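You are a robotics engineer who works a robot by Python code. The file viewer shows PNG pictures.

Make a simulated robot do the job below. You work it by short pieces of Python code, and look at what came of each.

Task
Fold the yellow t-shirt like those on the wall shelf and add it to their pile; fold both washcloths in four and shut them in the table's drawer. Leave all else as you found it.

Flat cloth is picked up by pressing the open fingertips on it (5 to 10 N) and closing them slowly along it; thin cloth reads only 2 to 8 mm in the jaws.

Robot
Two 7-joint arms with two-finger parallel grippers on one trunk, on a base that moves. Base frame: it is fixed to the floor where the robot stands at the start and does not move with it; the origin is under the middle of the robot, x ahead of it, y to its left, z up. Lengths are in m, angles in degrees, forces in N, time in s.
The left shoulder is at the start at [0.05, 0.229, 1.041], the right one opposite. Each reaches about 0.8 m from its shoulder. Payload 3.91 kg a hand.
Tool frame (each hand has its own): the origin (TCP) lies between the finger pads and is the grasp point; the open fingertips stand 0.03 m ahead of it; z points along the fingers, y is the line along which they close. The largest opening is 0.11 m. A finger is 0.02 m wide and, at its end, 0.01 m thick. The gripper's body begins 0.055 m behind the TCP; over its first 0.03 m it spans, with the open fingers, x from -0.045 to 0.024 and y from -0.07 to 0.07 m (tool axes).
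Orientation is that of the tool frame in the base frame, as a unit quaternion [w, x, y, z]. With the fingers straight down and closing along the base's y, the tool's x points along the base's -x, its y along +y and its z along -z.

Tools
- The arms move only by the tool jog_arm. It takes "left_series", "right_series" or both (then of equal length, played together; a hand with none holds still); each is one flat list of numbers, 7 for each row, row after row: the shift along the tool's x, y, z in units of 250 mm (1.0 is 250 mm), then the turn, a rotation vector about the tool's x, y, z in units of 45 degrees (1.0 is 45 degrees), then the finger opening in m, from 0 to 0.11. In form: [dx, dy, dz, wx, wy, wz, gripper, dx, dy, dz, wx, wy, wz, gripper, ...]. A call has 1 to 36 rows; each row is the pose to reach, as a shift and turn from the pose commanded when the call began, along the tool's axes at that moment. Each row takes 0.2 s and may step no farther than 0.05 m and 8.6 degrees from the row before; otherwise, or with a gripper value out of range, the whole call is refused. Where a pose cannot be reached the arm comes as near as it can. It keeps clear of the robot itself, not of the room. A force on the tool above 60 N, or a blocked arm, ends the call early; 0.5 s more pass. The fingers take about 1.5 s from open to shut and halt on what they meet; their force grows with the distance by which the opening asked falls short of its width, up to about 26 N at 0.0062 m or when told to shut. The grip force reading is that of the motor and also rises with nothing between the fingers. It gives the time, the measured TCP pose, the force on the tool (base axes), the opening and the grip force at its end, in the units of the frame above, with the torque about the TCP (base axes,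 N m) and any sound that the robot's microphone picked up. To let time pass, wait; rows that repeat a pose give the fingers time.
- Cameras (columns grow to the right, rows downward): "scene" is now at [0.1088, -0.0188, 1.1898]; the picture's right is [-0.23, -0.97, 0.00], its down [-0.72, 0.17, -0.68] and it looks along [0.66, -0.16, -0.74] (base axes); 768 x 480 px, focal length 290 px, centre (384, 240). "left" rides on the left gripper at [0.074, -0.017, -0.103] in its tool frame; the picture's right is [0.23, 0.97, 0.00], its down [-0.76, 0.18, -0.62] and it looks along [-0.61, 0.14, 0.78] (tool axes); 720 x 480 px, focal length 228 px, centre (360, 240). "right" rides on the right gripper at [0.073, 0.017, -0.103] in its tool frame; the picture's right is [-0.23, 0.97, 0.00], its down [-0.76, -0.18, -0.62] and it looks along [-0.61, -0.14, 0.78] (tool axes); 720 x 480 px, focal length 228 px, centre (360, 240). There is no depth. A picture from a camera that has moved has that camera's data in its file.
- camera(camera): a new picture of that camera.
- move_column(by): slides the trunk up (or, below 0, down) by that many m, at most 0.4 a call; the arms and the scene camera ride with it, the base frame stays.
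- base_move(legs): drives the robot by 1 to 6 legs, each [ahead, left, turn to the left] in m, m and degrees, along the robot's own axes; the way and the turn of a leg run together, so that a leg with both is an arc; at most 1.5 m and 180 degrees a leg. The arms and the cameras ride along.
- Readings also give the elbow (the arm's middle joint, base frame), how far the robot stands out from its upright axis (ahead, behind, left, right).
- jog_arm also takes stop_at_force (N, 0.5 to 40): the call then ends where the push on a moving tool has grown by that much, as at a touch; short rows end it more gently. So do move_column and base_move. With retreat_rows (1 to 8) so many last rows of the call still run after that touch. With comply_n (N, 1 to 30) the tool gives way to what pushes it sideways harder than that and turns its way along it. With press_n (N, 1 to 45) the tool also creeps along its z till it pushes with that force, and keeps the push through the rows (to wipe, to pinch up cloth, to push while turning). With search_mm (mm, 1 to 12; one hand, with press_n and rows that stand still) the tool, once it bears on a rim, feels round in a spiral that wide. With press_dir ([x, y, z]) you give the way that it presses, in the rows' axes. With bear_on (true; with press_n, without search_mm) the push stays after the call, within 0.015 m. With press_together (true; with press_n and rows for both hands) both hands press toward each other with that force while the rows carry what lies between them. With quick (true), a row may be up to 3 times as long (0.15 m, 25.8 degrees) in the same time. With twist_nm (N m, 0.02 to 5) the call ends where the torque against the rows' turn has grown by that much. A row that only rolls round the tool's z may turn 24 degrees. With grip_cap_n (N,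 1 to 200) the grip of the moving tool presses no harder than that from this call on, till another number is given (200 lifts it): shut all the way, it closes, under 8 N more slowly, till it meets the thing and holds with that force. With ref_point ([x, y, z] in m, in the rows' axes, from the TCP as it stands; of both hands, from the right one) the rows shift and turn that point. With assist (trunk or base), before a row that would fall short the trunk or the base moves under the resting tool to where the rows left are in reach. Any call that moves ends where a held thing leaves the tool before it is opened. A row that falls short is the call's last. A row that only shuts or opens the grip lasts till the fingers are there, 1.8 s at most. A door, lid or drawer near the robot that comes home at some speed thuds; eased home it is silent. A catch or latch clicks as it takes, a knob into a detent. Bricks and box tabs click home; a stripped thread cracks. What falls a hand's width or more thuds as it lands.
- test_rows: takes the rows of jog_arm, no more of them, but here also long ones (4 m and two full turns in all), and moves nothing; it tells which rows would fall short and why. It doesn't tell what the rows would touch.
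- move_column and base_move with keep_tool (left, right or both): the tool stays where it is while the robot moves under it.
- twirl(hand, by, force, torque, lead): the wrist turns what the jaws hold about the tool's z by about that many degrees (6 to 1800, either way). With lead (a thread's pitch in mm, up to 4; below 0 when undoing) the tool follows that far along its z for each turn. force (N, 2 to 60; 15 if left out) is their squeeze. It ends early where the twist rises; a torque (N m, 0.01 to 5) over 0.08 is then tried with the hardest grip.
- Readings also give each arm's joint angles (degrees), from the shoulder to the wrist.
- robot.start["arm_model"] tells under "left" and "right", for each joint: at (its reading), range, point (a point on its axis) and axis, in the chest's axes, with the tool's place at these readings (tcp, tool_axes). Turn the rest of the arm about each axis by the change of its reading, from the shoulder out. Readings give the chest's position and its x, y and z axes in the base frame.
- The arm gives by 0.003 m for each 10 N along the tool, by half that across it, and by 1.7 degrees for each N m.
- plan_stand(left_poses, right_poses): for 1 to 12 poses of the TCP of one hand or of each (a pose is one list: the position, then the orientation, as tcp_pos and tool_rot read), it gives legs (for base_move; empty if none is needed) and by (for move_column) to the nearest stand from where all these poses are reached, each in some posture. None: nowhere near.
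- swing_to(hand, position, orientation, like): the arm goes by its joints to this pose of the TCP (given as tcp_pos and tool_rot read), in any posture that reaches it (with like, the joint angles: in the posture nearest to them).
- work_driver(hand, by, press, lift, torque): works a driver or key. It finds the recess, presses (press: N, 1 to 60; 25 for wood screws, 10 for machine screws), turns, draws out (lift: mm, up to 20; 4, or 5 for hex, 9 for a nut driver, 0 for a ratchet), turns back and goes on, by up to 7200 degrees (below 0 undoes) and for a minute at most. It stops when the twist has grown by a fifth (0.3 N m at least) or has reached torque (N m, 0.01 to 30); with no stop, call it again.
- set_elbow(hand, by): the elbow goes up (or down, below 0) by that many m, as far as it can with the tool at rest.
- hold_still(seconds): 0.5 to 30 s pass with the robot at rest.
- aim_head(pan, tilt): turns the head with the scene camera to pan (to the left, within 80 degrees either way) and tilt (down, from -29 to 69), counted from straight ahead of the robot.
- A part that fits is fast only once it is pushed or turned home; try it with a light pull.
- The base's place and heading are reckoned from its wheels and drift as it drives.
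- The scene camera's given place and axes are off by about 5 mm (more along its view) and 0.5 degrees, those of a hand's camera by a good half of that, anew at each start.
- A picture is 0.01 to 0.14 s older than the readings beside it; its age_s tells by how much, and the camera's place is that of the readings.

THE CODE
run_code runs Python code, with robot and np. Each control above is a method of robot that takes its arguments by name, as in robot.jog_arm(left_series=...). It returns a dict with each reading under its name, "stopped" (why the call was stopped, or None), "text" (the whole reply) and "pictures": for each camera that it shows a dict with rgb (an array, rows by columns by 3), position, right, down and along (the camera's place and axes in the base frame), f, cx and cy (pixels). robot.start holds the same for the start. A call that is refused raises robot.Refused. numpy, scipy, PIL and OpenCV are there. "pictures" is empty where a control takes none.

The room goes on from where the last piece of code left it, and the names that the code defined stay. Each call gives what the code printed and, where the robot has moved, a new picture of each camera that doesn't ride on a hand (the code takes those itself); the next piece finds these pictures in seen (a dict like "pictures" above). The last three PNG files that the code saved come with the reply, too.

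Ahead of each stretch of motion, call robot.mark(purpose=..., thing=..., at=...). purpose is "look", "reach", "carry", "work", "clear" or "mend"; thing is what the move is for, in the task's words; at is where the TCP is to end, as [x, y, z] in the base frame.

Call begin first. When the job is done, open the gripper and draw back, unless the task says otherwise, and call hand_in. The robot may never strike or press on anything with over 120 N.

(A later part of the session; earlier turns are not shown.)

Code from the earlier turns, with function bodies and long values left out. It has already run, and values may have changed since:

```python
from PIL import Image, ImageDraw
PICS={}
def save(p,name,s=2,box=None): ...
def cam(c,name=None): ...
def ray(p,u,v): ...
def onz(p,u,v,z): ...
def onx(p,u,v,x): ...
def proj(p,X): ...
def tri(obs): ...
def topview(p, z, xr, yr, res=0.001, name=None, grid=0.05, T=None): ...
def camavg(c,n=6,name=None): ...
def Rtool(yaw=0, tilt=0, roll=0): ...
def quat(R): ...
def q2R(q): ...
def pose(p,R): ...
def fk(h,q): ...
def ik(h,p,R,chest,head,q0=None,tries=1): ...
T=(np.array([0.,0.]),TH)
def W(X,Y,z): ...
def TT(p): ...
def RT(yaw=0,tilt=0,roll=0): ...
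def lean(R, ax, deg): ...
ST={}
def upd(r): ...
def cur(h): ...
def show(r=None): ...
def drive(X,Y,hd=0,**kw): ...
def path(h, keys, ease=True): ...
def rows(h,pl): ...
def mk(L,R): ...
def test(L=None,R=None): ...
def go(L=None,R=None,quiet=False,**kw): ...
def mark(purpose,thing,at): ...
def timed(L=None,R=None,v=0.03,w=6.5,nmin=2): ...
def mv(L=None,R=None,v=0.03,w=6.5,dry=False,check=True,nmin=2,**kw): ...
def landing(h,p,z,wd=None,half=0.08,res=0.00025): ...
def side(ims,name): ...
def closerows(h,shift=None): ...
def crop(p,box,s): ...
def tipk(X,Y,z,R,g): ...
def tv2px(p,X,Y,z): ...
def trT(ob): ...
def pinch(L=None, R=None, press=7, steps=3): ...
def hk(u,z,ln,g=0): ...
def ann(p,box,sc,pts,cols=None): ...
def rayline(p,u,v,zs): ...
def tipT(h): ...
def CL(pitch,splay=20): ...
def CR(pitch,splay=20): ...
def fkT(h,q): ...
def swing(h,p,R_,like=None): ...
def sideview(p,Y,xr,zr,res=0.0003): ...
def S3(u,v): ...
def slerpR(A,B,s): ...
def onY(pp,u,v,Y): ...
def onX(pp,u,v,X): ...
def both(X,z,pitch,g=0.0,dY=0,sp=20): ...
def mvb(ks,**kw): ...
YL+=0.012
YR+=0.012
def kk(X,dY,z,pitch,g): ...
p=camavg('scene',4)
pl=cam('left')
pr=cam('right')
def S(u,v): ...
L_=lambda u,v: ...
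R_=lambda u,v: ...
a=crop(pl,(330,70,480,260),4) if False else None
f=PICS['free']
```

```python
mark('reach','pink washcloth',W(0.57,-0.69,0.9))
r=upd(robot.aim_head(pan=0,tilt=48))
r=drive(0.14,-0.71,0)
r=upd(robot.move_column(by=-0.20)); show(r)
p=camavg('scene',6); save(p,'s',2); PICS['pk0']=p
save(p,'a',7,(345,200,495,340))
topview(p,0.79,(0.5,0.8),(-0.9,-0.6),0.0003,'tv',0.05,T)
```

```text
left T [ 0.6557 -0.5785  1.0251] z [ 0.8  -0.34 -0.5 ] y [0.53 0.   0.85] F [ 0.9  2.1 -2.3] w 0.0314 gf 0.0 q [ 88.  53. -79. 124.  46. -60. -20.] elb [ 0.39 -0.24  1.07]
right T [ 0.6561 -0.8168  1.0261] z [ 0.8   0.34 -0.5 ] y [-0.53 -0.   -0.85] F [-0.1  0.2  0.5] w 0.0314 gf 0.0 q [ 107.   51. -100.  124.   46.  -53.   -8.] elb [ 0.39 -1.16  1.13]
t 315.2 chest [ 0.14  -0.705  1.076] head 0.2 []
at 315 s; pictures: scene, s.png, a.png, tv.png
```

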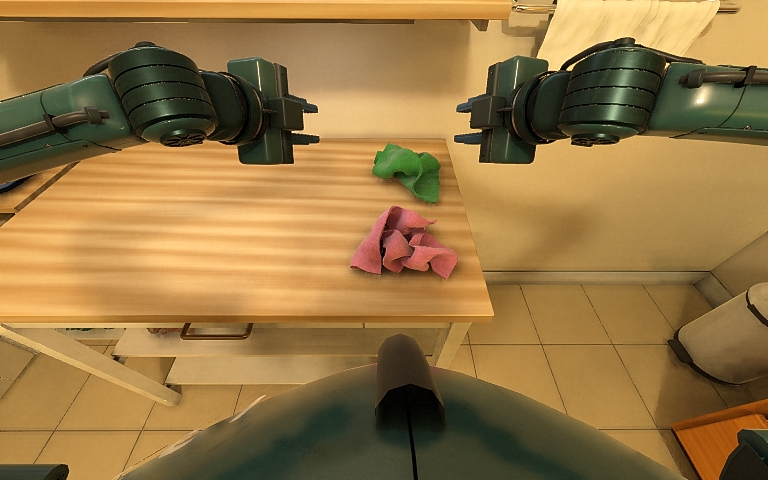

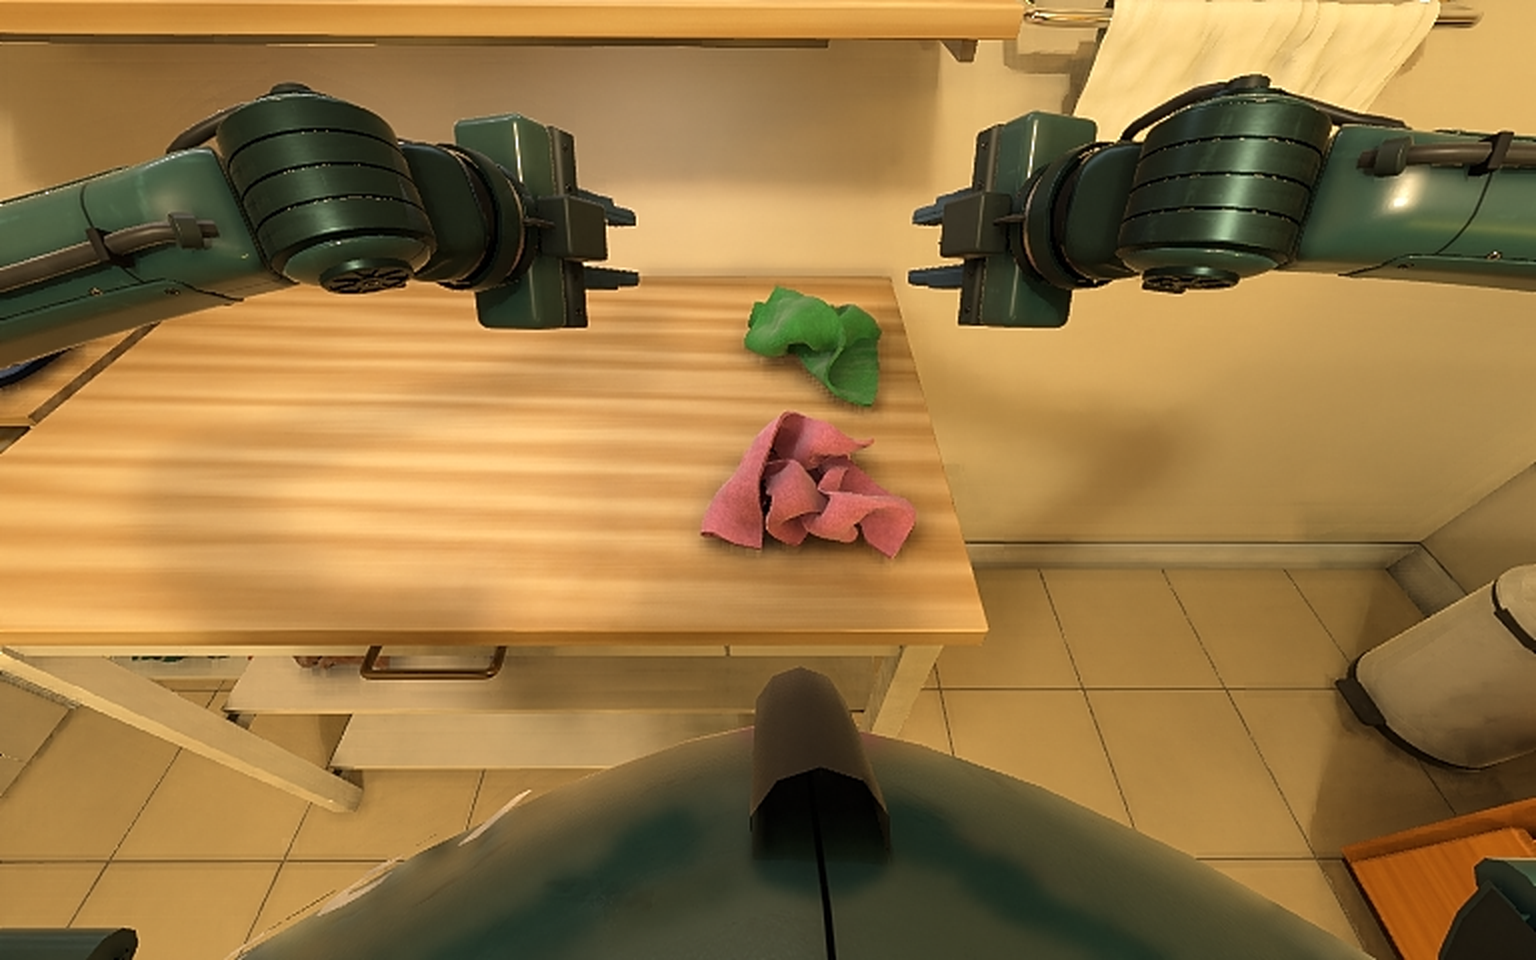

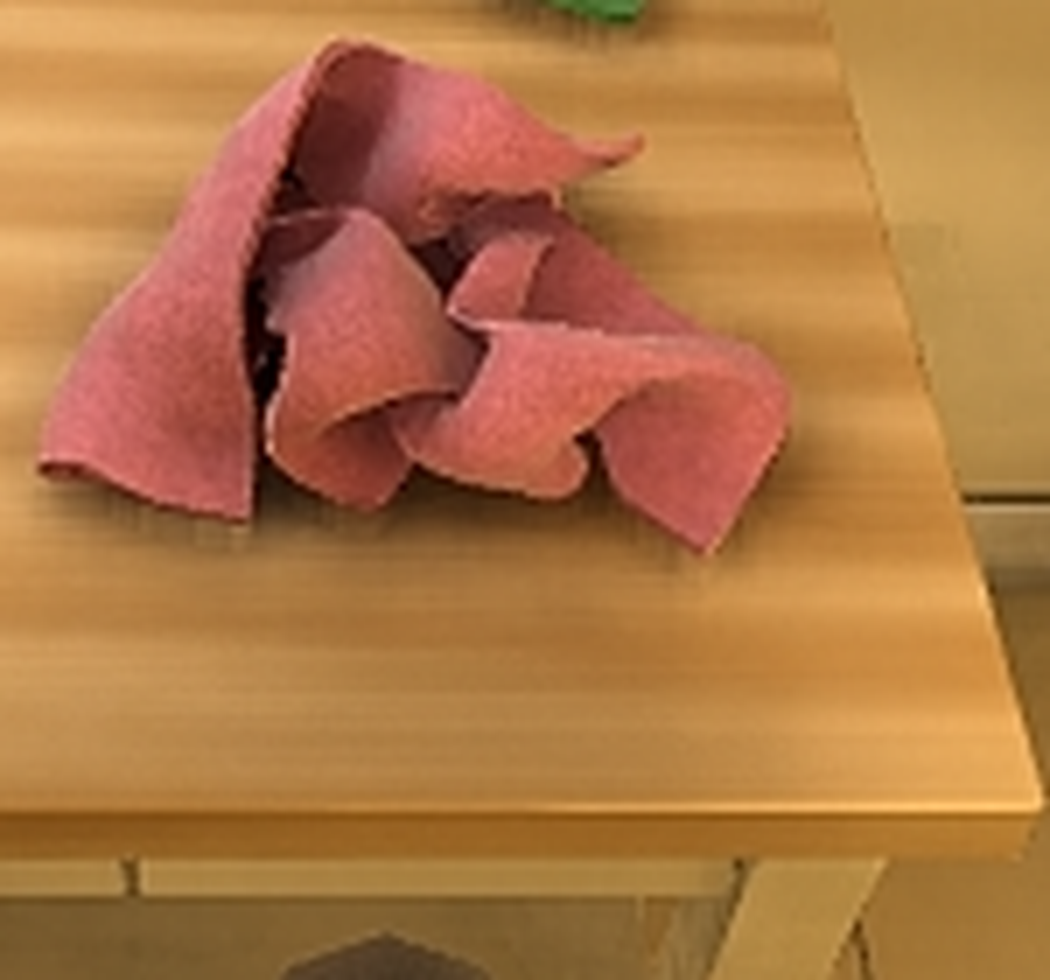

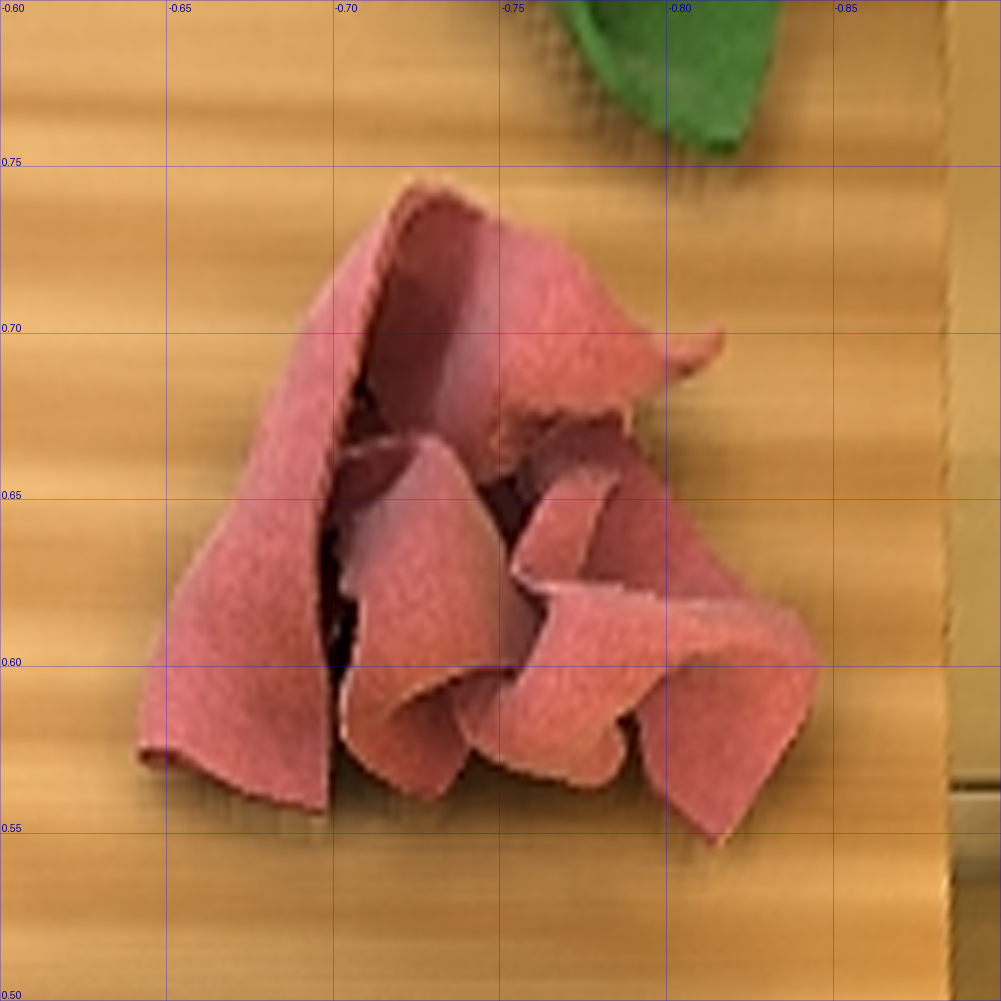

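```python
F=lambda u,v:(PICS['free'],450+u/8,160+v/8); U=lambda u,v:(PICS['up0'],440+u/7,320+v/7); K=lambda u,v:(PICS['pk0'],345+u/7,200+v/7)
print('A',trT([F(405,883),U(402,950),K(248,521)]))
print('B',trT([F(712,533),U(624,568),K(640,138)]))
print('C',trT([F(862,912),U(803,988),K(708,553)]))
print('A fold',trT([F(198,843),U(225,905),K(42,468)]))
print('top loop',trT([F(425,437),U(385,482),K(345,42)]))
print('green tip',trT([F(605,433),U(535,427),(PICS['pk0'],873/2,404/2)]))
pl=cam('left'); pr=cam('right'); save(pl,'l',1.5); save(pr,'r',1.5)
```

```text
A (array([ 0.5659, -0.6968,  0.7777]), [array([-0.7,  0.1]), array([0.9, 0.2]), array([-0.2, -0.3])])
B (array([ 0.6722, -0.8091,  0.8158]), [array([-0.7, -0.2]), array([ 0.8, -0. ]), array([-0.2,  0.3])])
C (array([ 0.5561, -0.8183,  0.777 ]), [array([-0.5,  0.2]), array([ 0.8, -0.1]), array([-0.4, -0.1])])
A fold (array([ 0.5763, -0.6417,  0.7841]), [array([-0.5, -0.4]), array([ 0.4, -0.2]), array([0. , 0.7])])
top loop (array([ 0.6885, -0.7241,  0.8386]), [array([-0.1, -0.1]), array([0.1, 0. ]), array([0. , 0.1])])
green tip (array([ 0.7687, -0.8244,  0.7793]), [array([-0.5,  0.2]), array([ 0.9, -0.6]), array([-0.6,  0.5])])
at 315 s; pictures: l.png, r.png
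```

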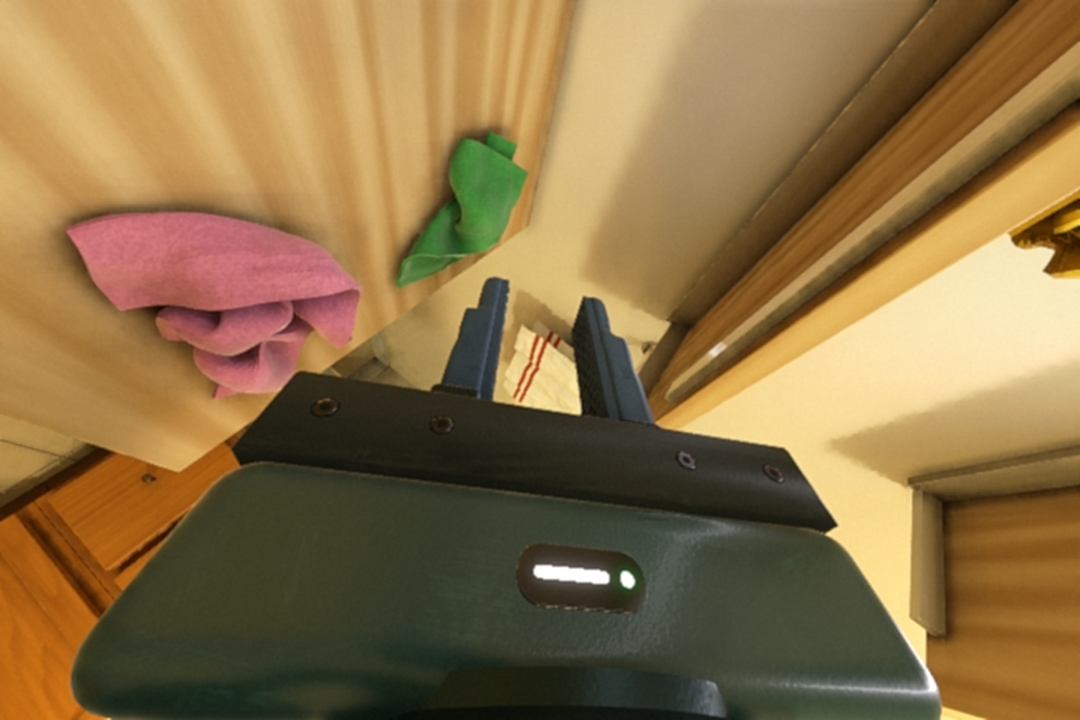

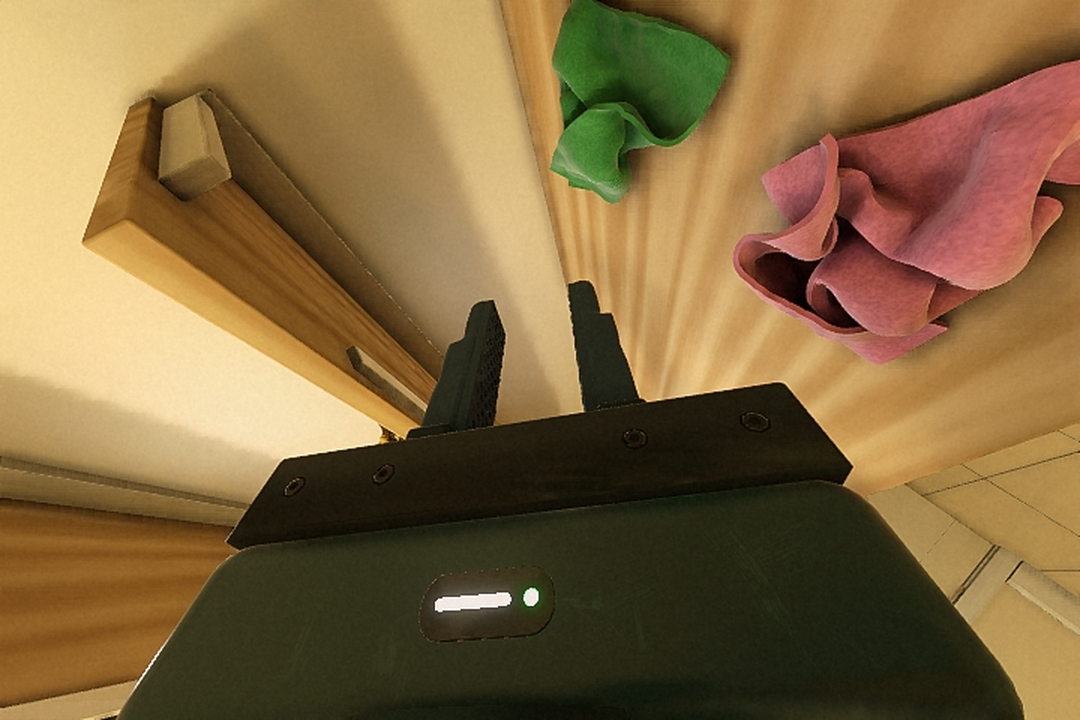

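```python
pl=camavg('left',6); pr=camavg('right',6); PICS['pkl']=pl; PICS['pkr']=pr
save(pr,'r',5,(470,20,720,260)); save(pl,'l',6,(35,125,255,275))
L_=lambda u,v:(pl,u/1.5,v/1.5); R_=lambda u,v:(pr,u/1.5,v/1.5)
print('B',trT([K(640,138),R_(829,134),L_(338,347)]))
print('B hands only',trT([R_(829,134),L_(338,347)]))
print('A',trT([K(248,521),L_(120,311),R_(948,328)]))
print('A hands',trT([L_(120,311),R_(948,328)]))
print('Afold hands',trT([L_(67,230),R_(882,363)]))
for nm,u,v in [('A',120,311),('Afold',67,230)]: print(nm,np.round(TT(onz(pl,u/1.5,v/1.5,0.781)),3))
print('low corner',np.round(TT(onz(pr,762/1.5,178/1.5,0.781)),3))
```

```text
B (array([ 0.6612, -0.8015,  0.8275]), [array([-2.6, -0. ]), array([10.2, -4.8]), array([4.1, 0.7])])
B hands only (array([ 0.6616, -0.7972,  0.827 ]), [array([7.1, 0.7]), array([ 3.4, -1.1])])
A (array([ 0.5614, -0.6931,  0.79  ]), [array([-2.3, -2.2]), array([-4. ,  3.4]), array([ 3.9, -4.6])])
A hands (array([ 0.5632, -0.6894,  0.7928]), [array([-3.2,  1.7]), array([-3. , -1.6])])
Afold hands (array([ 0.5737, -0.6353,  0.7939]), [array([-9.4,  3.6]), array([-5.1, -3. ])])
A [ 0.565 -0.699  0.781]
Afold [ 0.579 -0.643  0.781]
low corner [ 0.715 -0.729  0.781]
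at 315 s; pictures: r.png, l.png
```

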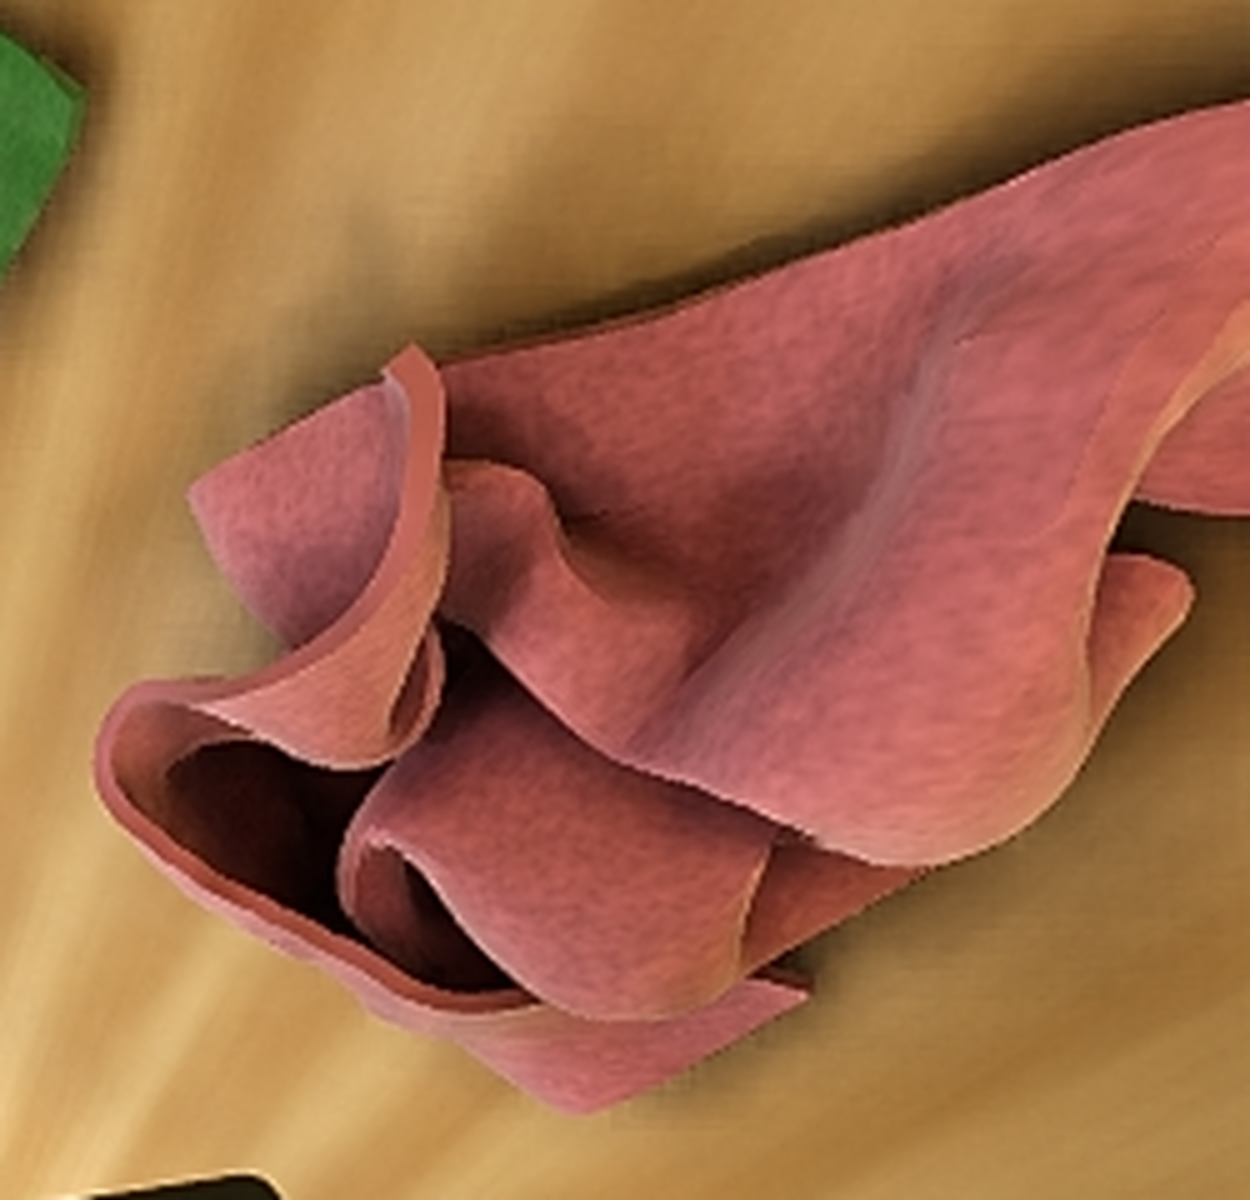

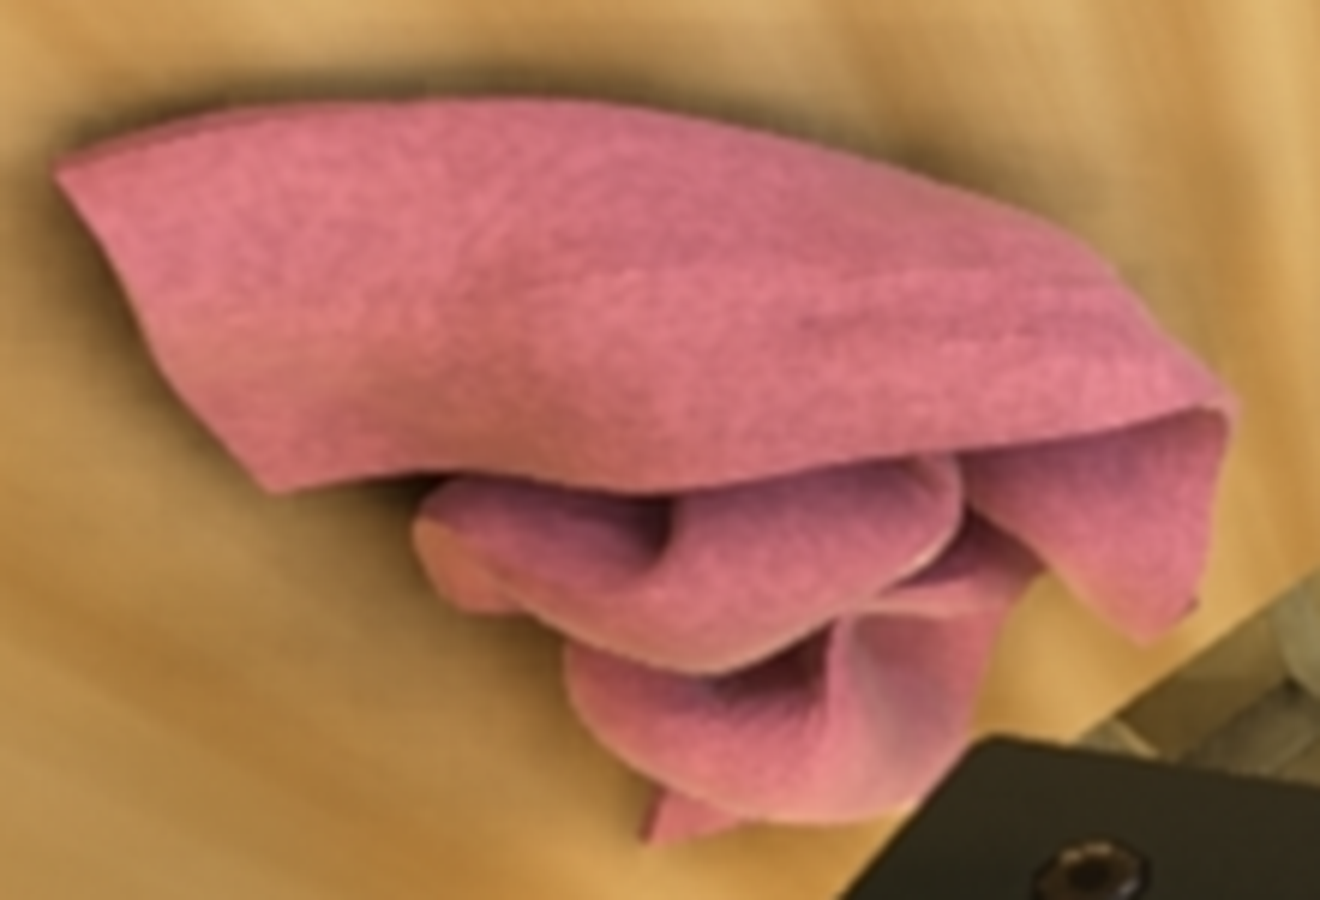

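```python
print([ (j['range']) for j in robot.start['arm_model']['left']['joints']] if 'joints' in robot.start['arm_model']['left'] else robot.start['arm_model']['left'].keys())
mark('reach','pink washcloth',tipk(0.668,-0.79,0.803,CR(0,30),0)[0])
RLw=lean(CL(0,75),'Z',40)
kl=[(W(0.60,-0.52,0.98),slerpR(cur('left')[1],RLw,0.55),0.04),tipk(0.55,-0.50,0.92,RLw,0.05)]
kr=[(W(0.665,-0.835,0.96),CR(22,26),0.035),tipk(0.668,-0.818,0.858,CR(0,30),0.035)]
r=mv(kl,kr,v=0.025)
p=camavg('scene',4); save(p,'s',2); pr=camavg('right',4); save(pr,'r',1.5)
```

```text
dict_keys(['at', 'range', 'point', 'axis', 'slides', 'tcp', 'tool_axes'])
left T [ 0.5319 -0.4775  0.9275] z [ 0.62 -0.74 -0.26] y [0.77 0.64 0.  ] F [ 1.4  1.6 -3.7] w 0.0499 gf 0.0 q [ 103.   95. -124.  133.  163.  -10.  -91.] elb [ 0.18 -0.17  1.06]
right T [ 0.6678 -0.8325  0.8827] z [-0.    0.5  -0.87] y [-1. -0. -0.] F [ 0.2 -0.1  0.5] w 0.0346 gf 0.0 q [ 93.  41. -99.  85. 116. -64. -53.] elb [ 0.44 -1.12  1.08]
t 318.8 chest [ 0.14  -0.705  1.073] head 0.2 []
at 319 s; pictures: scene, s.png, r.png
```

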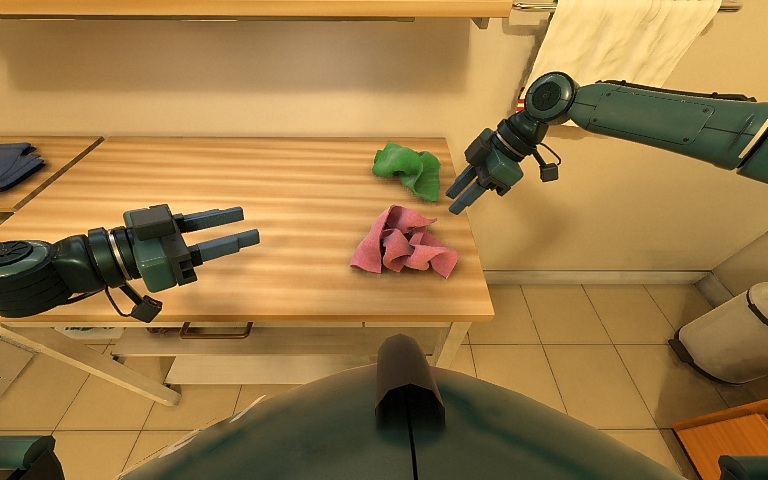

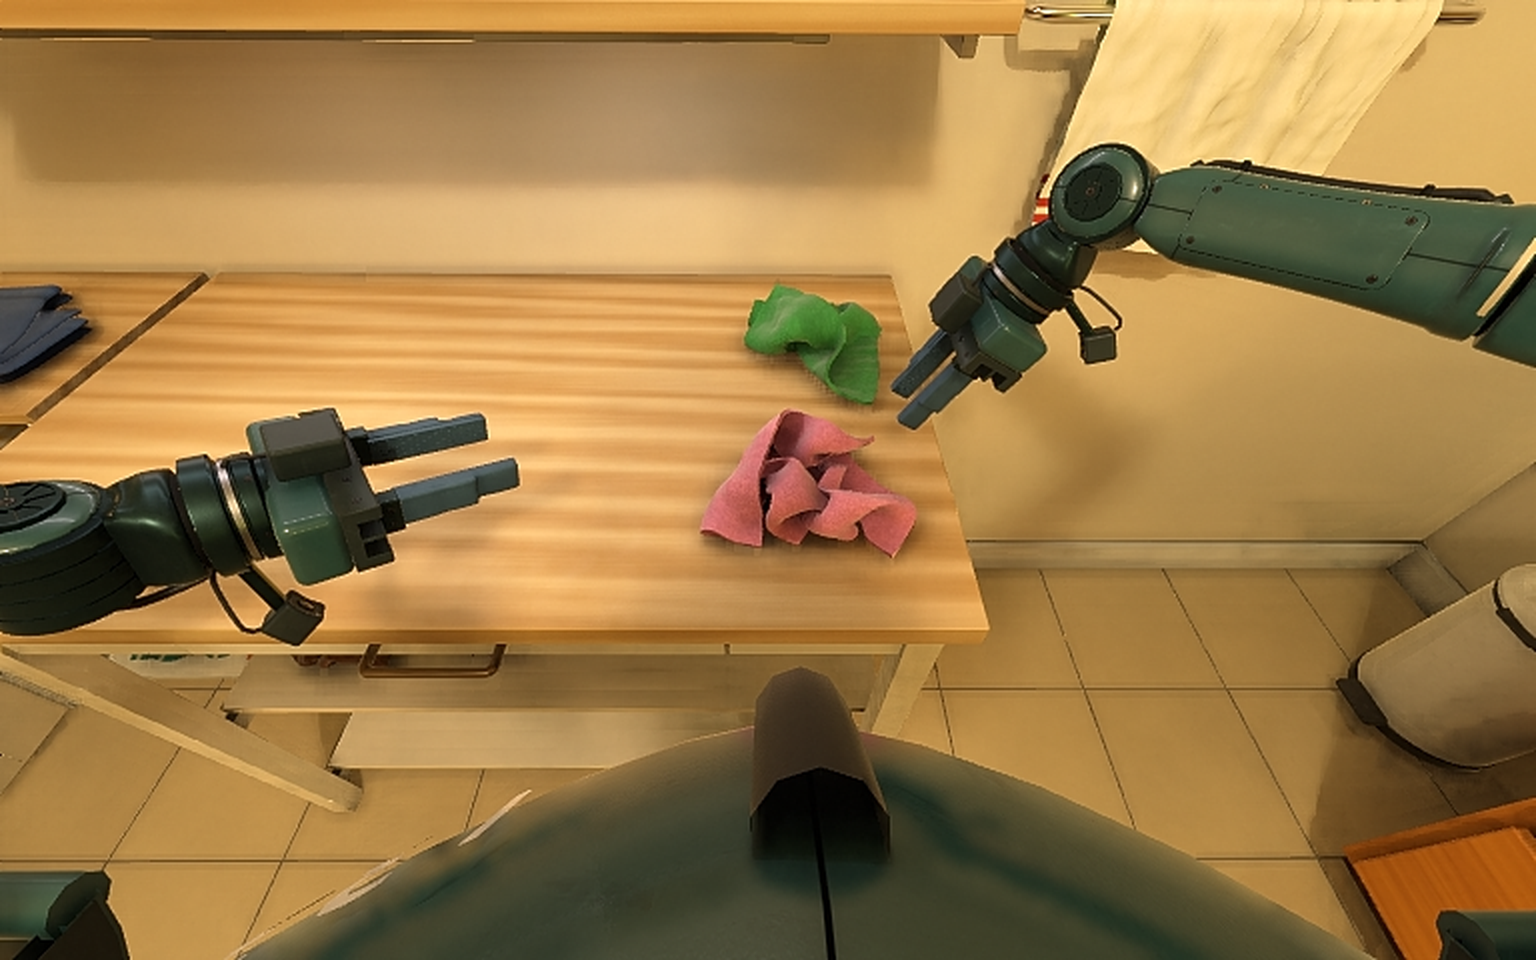

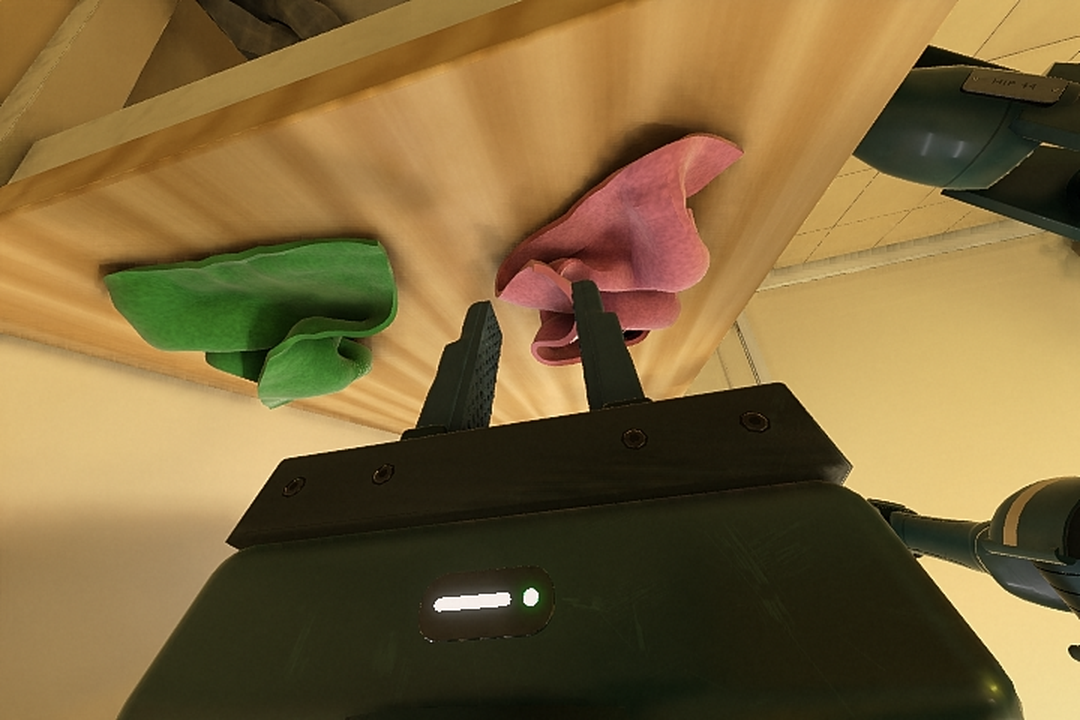

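```python
print(robot.start['arm_model']['left']['range'], robot.start['arm_model']['right']['range'])
save(pr,'r',8,(315,140,455,260)); PICS['pkr2']=pr
pl=camavg('left',4); save(pl,'l',1.5)
```

```text
[[-66.0, 170.0], [-23.0, 147.0], [-147.0, 147.0], [2.0, 144.0], [-164.0, 164.0], [-115.0, 115.0], [-172.0, 172.0]] [[-66.0, 170.0], [-23.0, 147.0], [-147.0, 147.0], [2.0, 144.0], [-164.0, 164.0], [-115.0, 115.0], [-172.0, 172.0]]
at 319 s; pictures: r.png, l.png
```

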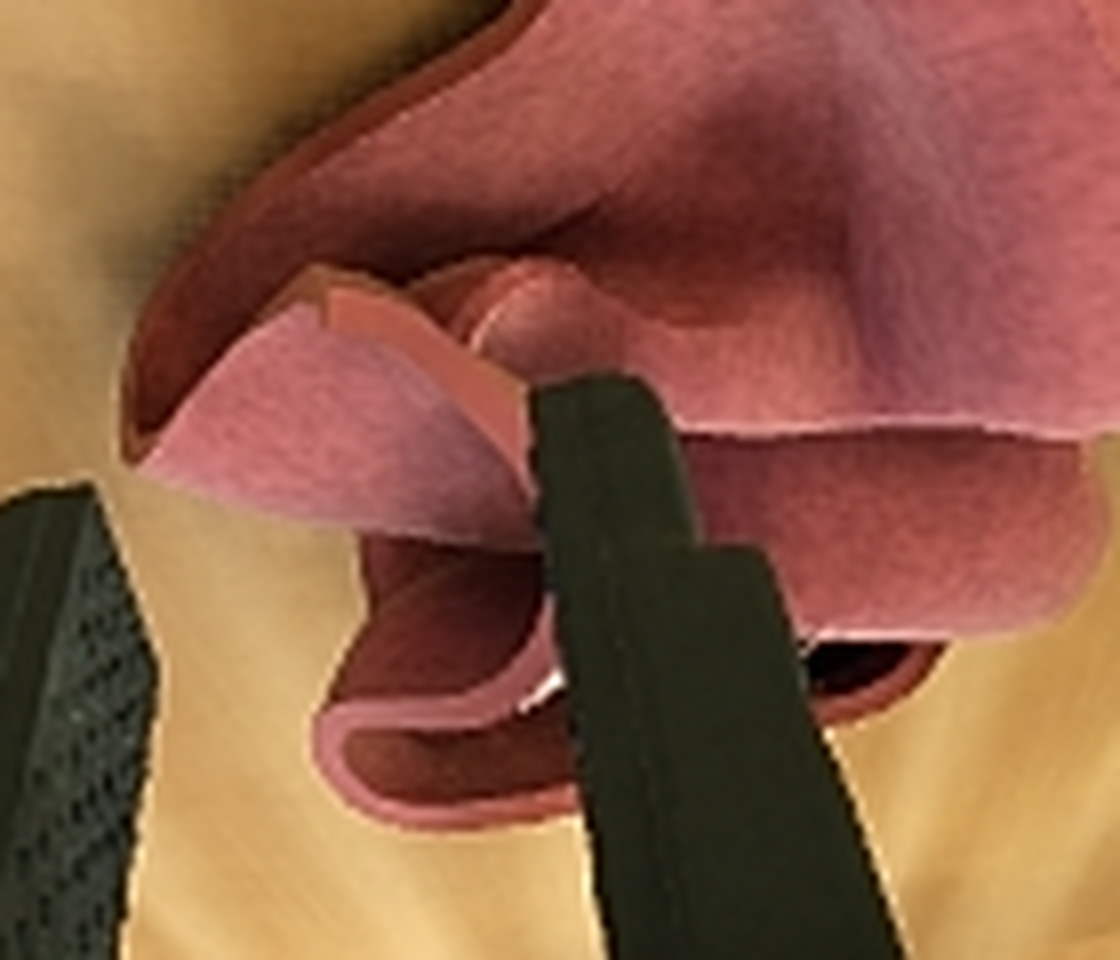

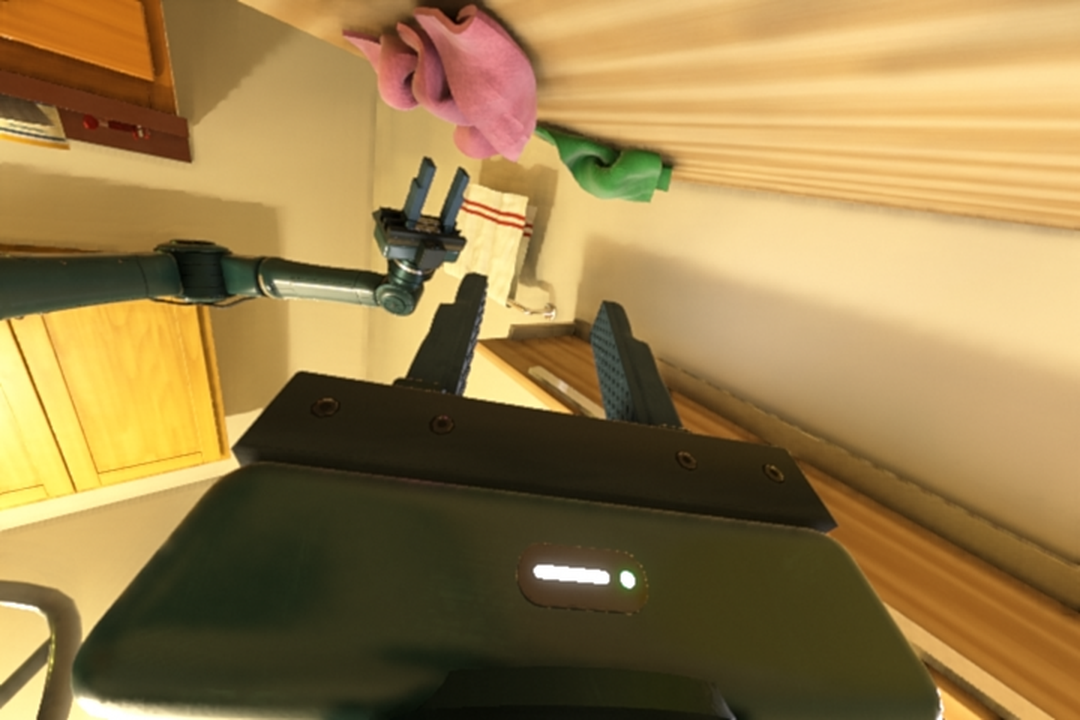

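```python
R1=lambda u,v:(PICS['pkr'],470+u/5,20+v/5); R2=lambda u,v:(PICS['pkr2'],315+u/8,140+v/8)
print('B',trT([R1(400,360),R2(325,290)]))
print('B all',trT([R1(400,360),R2(325,290),K(640,138),F(712,533),U(624,568)]))
print('low',trT([R1(188,497),R2(130,467)]))
print('loop',trT([R1(97,765),R2(315,740)]))
print('ridge',trT([R1(520,470),R2(545,258)]))
im=[]
for q in (PICS['pkr'],PICS['pkr2'],PICS['pk0']):
    topview(q,0.815,(0.61,0.74),(-0.85,-0.70),0.0003,'tmp',0.02,T); im.append(Image.open('tmp.png').copy())
side(im,'tv')
```

```text
B (array([ 0.6733, -0.784 ,  0.8082]), [array([ 1.8, -0.3]), array([-1.,  1.])])
B all (array([ 0.6658, -0.8028,  0.8248]), [array([  9.8, -12.5]), array([5.4, 1.8]), array([-2.3, -0.7]), array([-0.9, -1.5]), array([ 0.2, -0.3])])
low (array([ 0.7088, -0.7377,  0.7939]), [array([0.2, 0. ]), array([-0.2,  0.1])])
loop (array([ 0.6982, -0.6769,  0.8128]), [array([0.8, 0.1]), array([-0.6,  0.4])])
ridge (array([ 0.6496, -0.7673,  0.7981]), [array([ 3.1, -0.6]), array([-1.6,  1.6])])
at 319 s; pictures: tmp.png, tv.png
```

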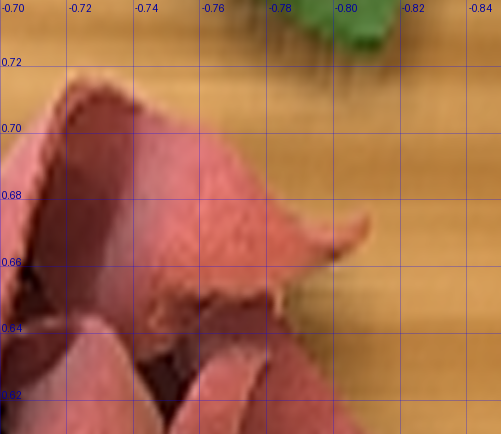

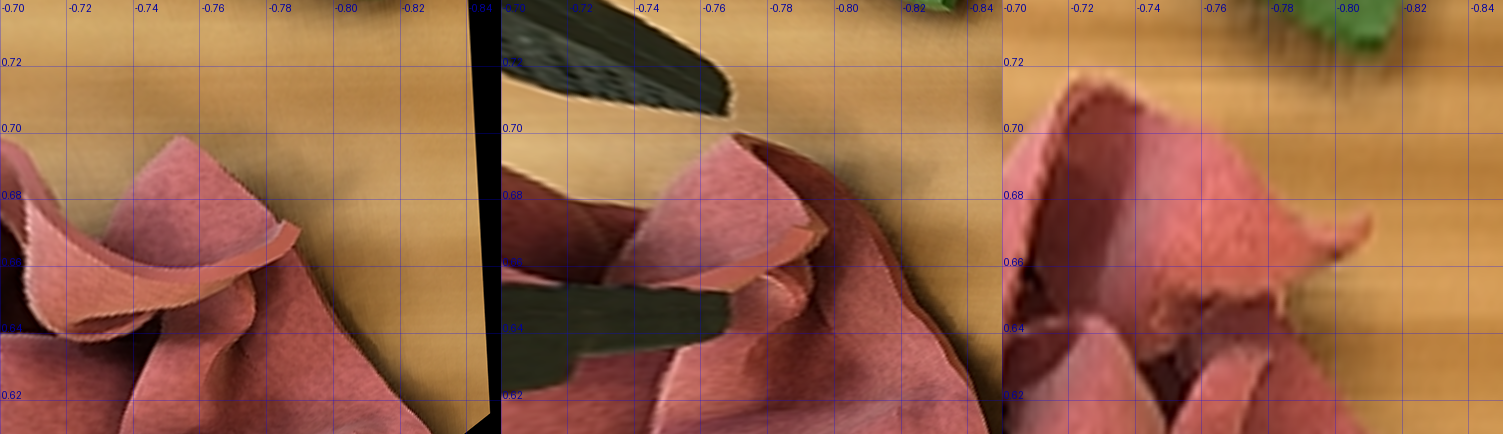

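```python
q=PICS['pkr2']
print('C',np.round(TT(onz(q,743/1.5,152/1.5,0.78)),4),'green tip',np.round(TT(onz(q,378/1.5,241/1.5,0.781)),4))
print('right edge',[np.round(TT(onz(q,u/1.5,v/1.5,0.778)),3) for u,v in [(0,216),(300,115),(620,8)]])
print('front edge',[np.round(TT(onz(q,u/1.5,v/1.5,0.778)),3) for u,v in [(950,5),(760,285)]])
q=PICS['pkr']; print('green tip 1',np.round(TT(onz(q,729/1.5,55/1.5,0.781)),4),'A',np.round(TT(onz(q,948/1.5,328/1.5,0.781)),4))
print('scene right edge',[np.round(TT(onz(PICS['pk0'],u/2,v/2,0.778)),3) for u,v in [(892,279),(987,630)]])
# fingertips of the right hand as seen by scene and right cameras
c,R=cur('right'); wd=ST['right_width']
for cam_ in (p,pr):
    for s in(-1,1):
        print([np.round(proj(cam_,c+R[:,2]*0.03+R[:,0]*a+R[:,1]*s*wd/2),1) for a in(-0.01,0.01)])
save(p,'a',12,(425,165,500,225)); save(pr,'b',6,(280,160,440,290))
```

```text
C [ 0.5534 -0.8021  0.78  ] green tip [ 0.7616 -0.8026  0.781 ]
right edge [array([ 0.919, -0.869,  0.778]), array([ 0.749, -0.873,  0.778]), array([ 0.618, -0.875,  0.778])]
front edge [array([ 0.492, -0.845,  0.778]), array([ 0.487, -0.649,  0.778])]
green tip 1 [ 0.7659 -0.8008  0.781 ] A [ 0.5594 -0.6786  0.781 ]
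scene right edge [array([ 1.059, -0.889,  0.778]), array([ 0.483, -0.888,  0.778])]
[array([438.7, 197.2]), array([446.9, 201.2])]
[array([441.1, 209.3]), array([449.6, 213.3])]
[array([338.6, 222. ]), array([329.8, 196.9])]
[array([387.6, 212.5]), array([382.8, 185.7])]
at 319 s; pictures: a.png, b.png
```

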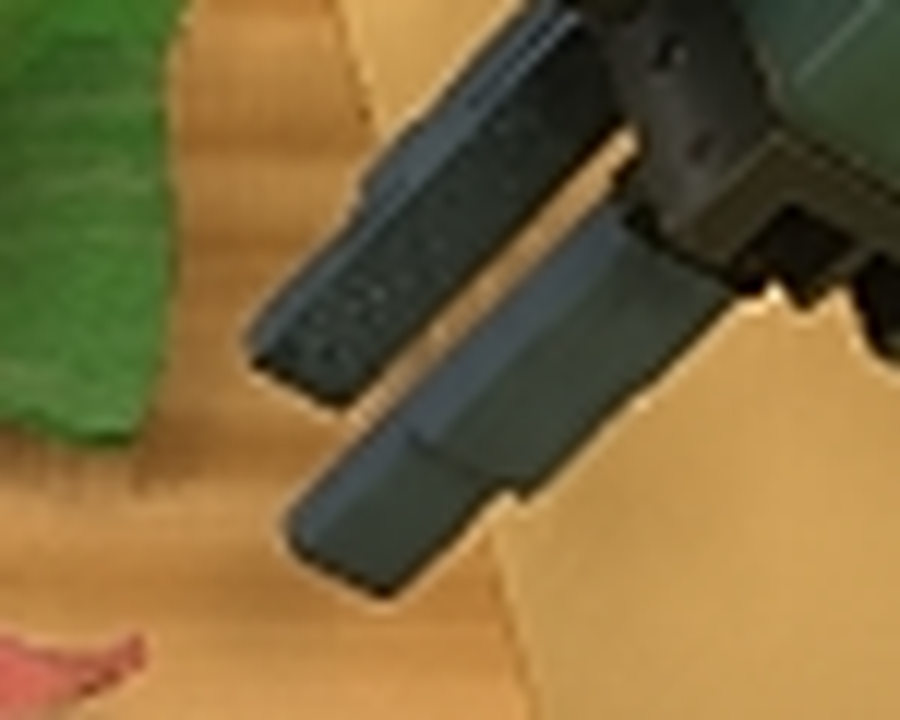

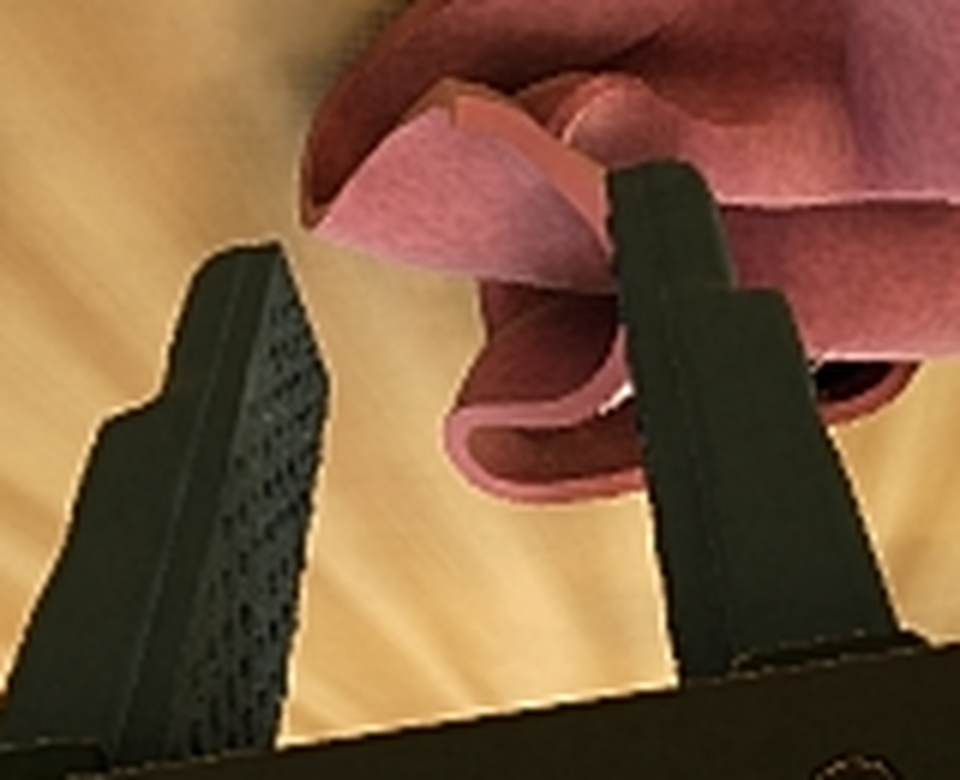

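```python
RB=CR(33,40); zt=TT(RB[:,2]); tp=np.array([0.676,-0.772,0.807])
mark('reach','pink washcloth',tipk(*tp,RB,0)[0])
r=mv(None,[tipk(*(tp-0.04*zt),CR(26,38),0.03),tipk(*tp,RB,0.03)],v=[0.02,0.012])
p=camavg('scene',4); save(p,'a',8,(370,170,500,280)); pr=camavg('right',4); save(pr,'b',5,(260,130,460,300))
```

```text
left T [ 0.5315 -0.4771  0.9269] z [ 0.62 -0.74 -0.26] y [0.77 0.64 0.  ] F [ 1.2  1.7 -3.5] w 0.0499 gf 0.1 q [ 103.   95. -125.  133.  163.  -10.  -92.] elb [ 0.18 -0.17  1.06]
right T [ 0.6639 -0.7909  0.8259] z [ 0.42  0.64 -0.64] y [-0.84  0.01 -0.54] F [0.1 0.2 0.3] w 0.0314 gf 0.0 q [  84.   46. -105.  102.   78.  -22.  -41.] elb [ 0.42 -1.14  1.04]
t 321.0 chest [ 0.14  -0.705  1.074] head 0.2 []
at 321 s; pictures: scene, a.png, b.png
```

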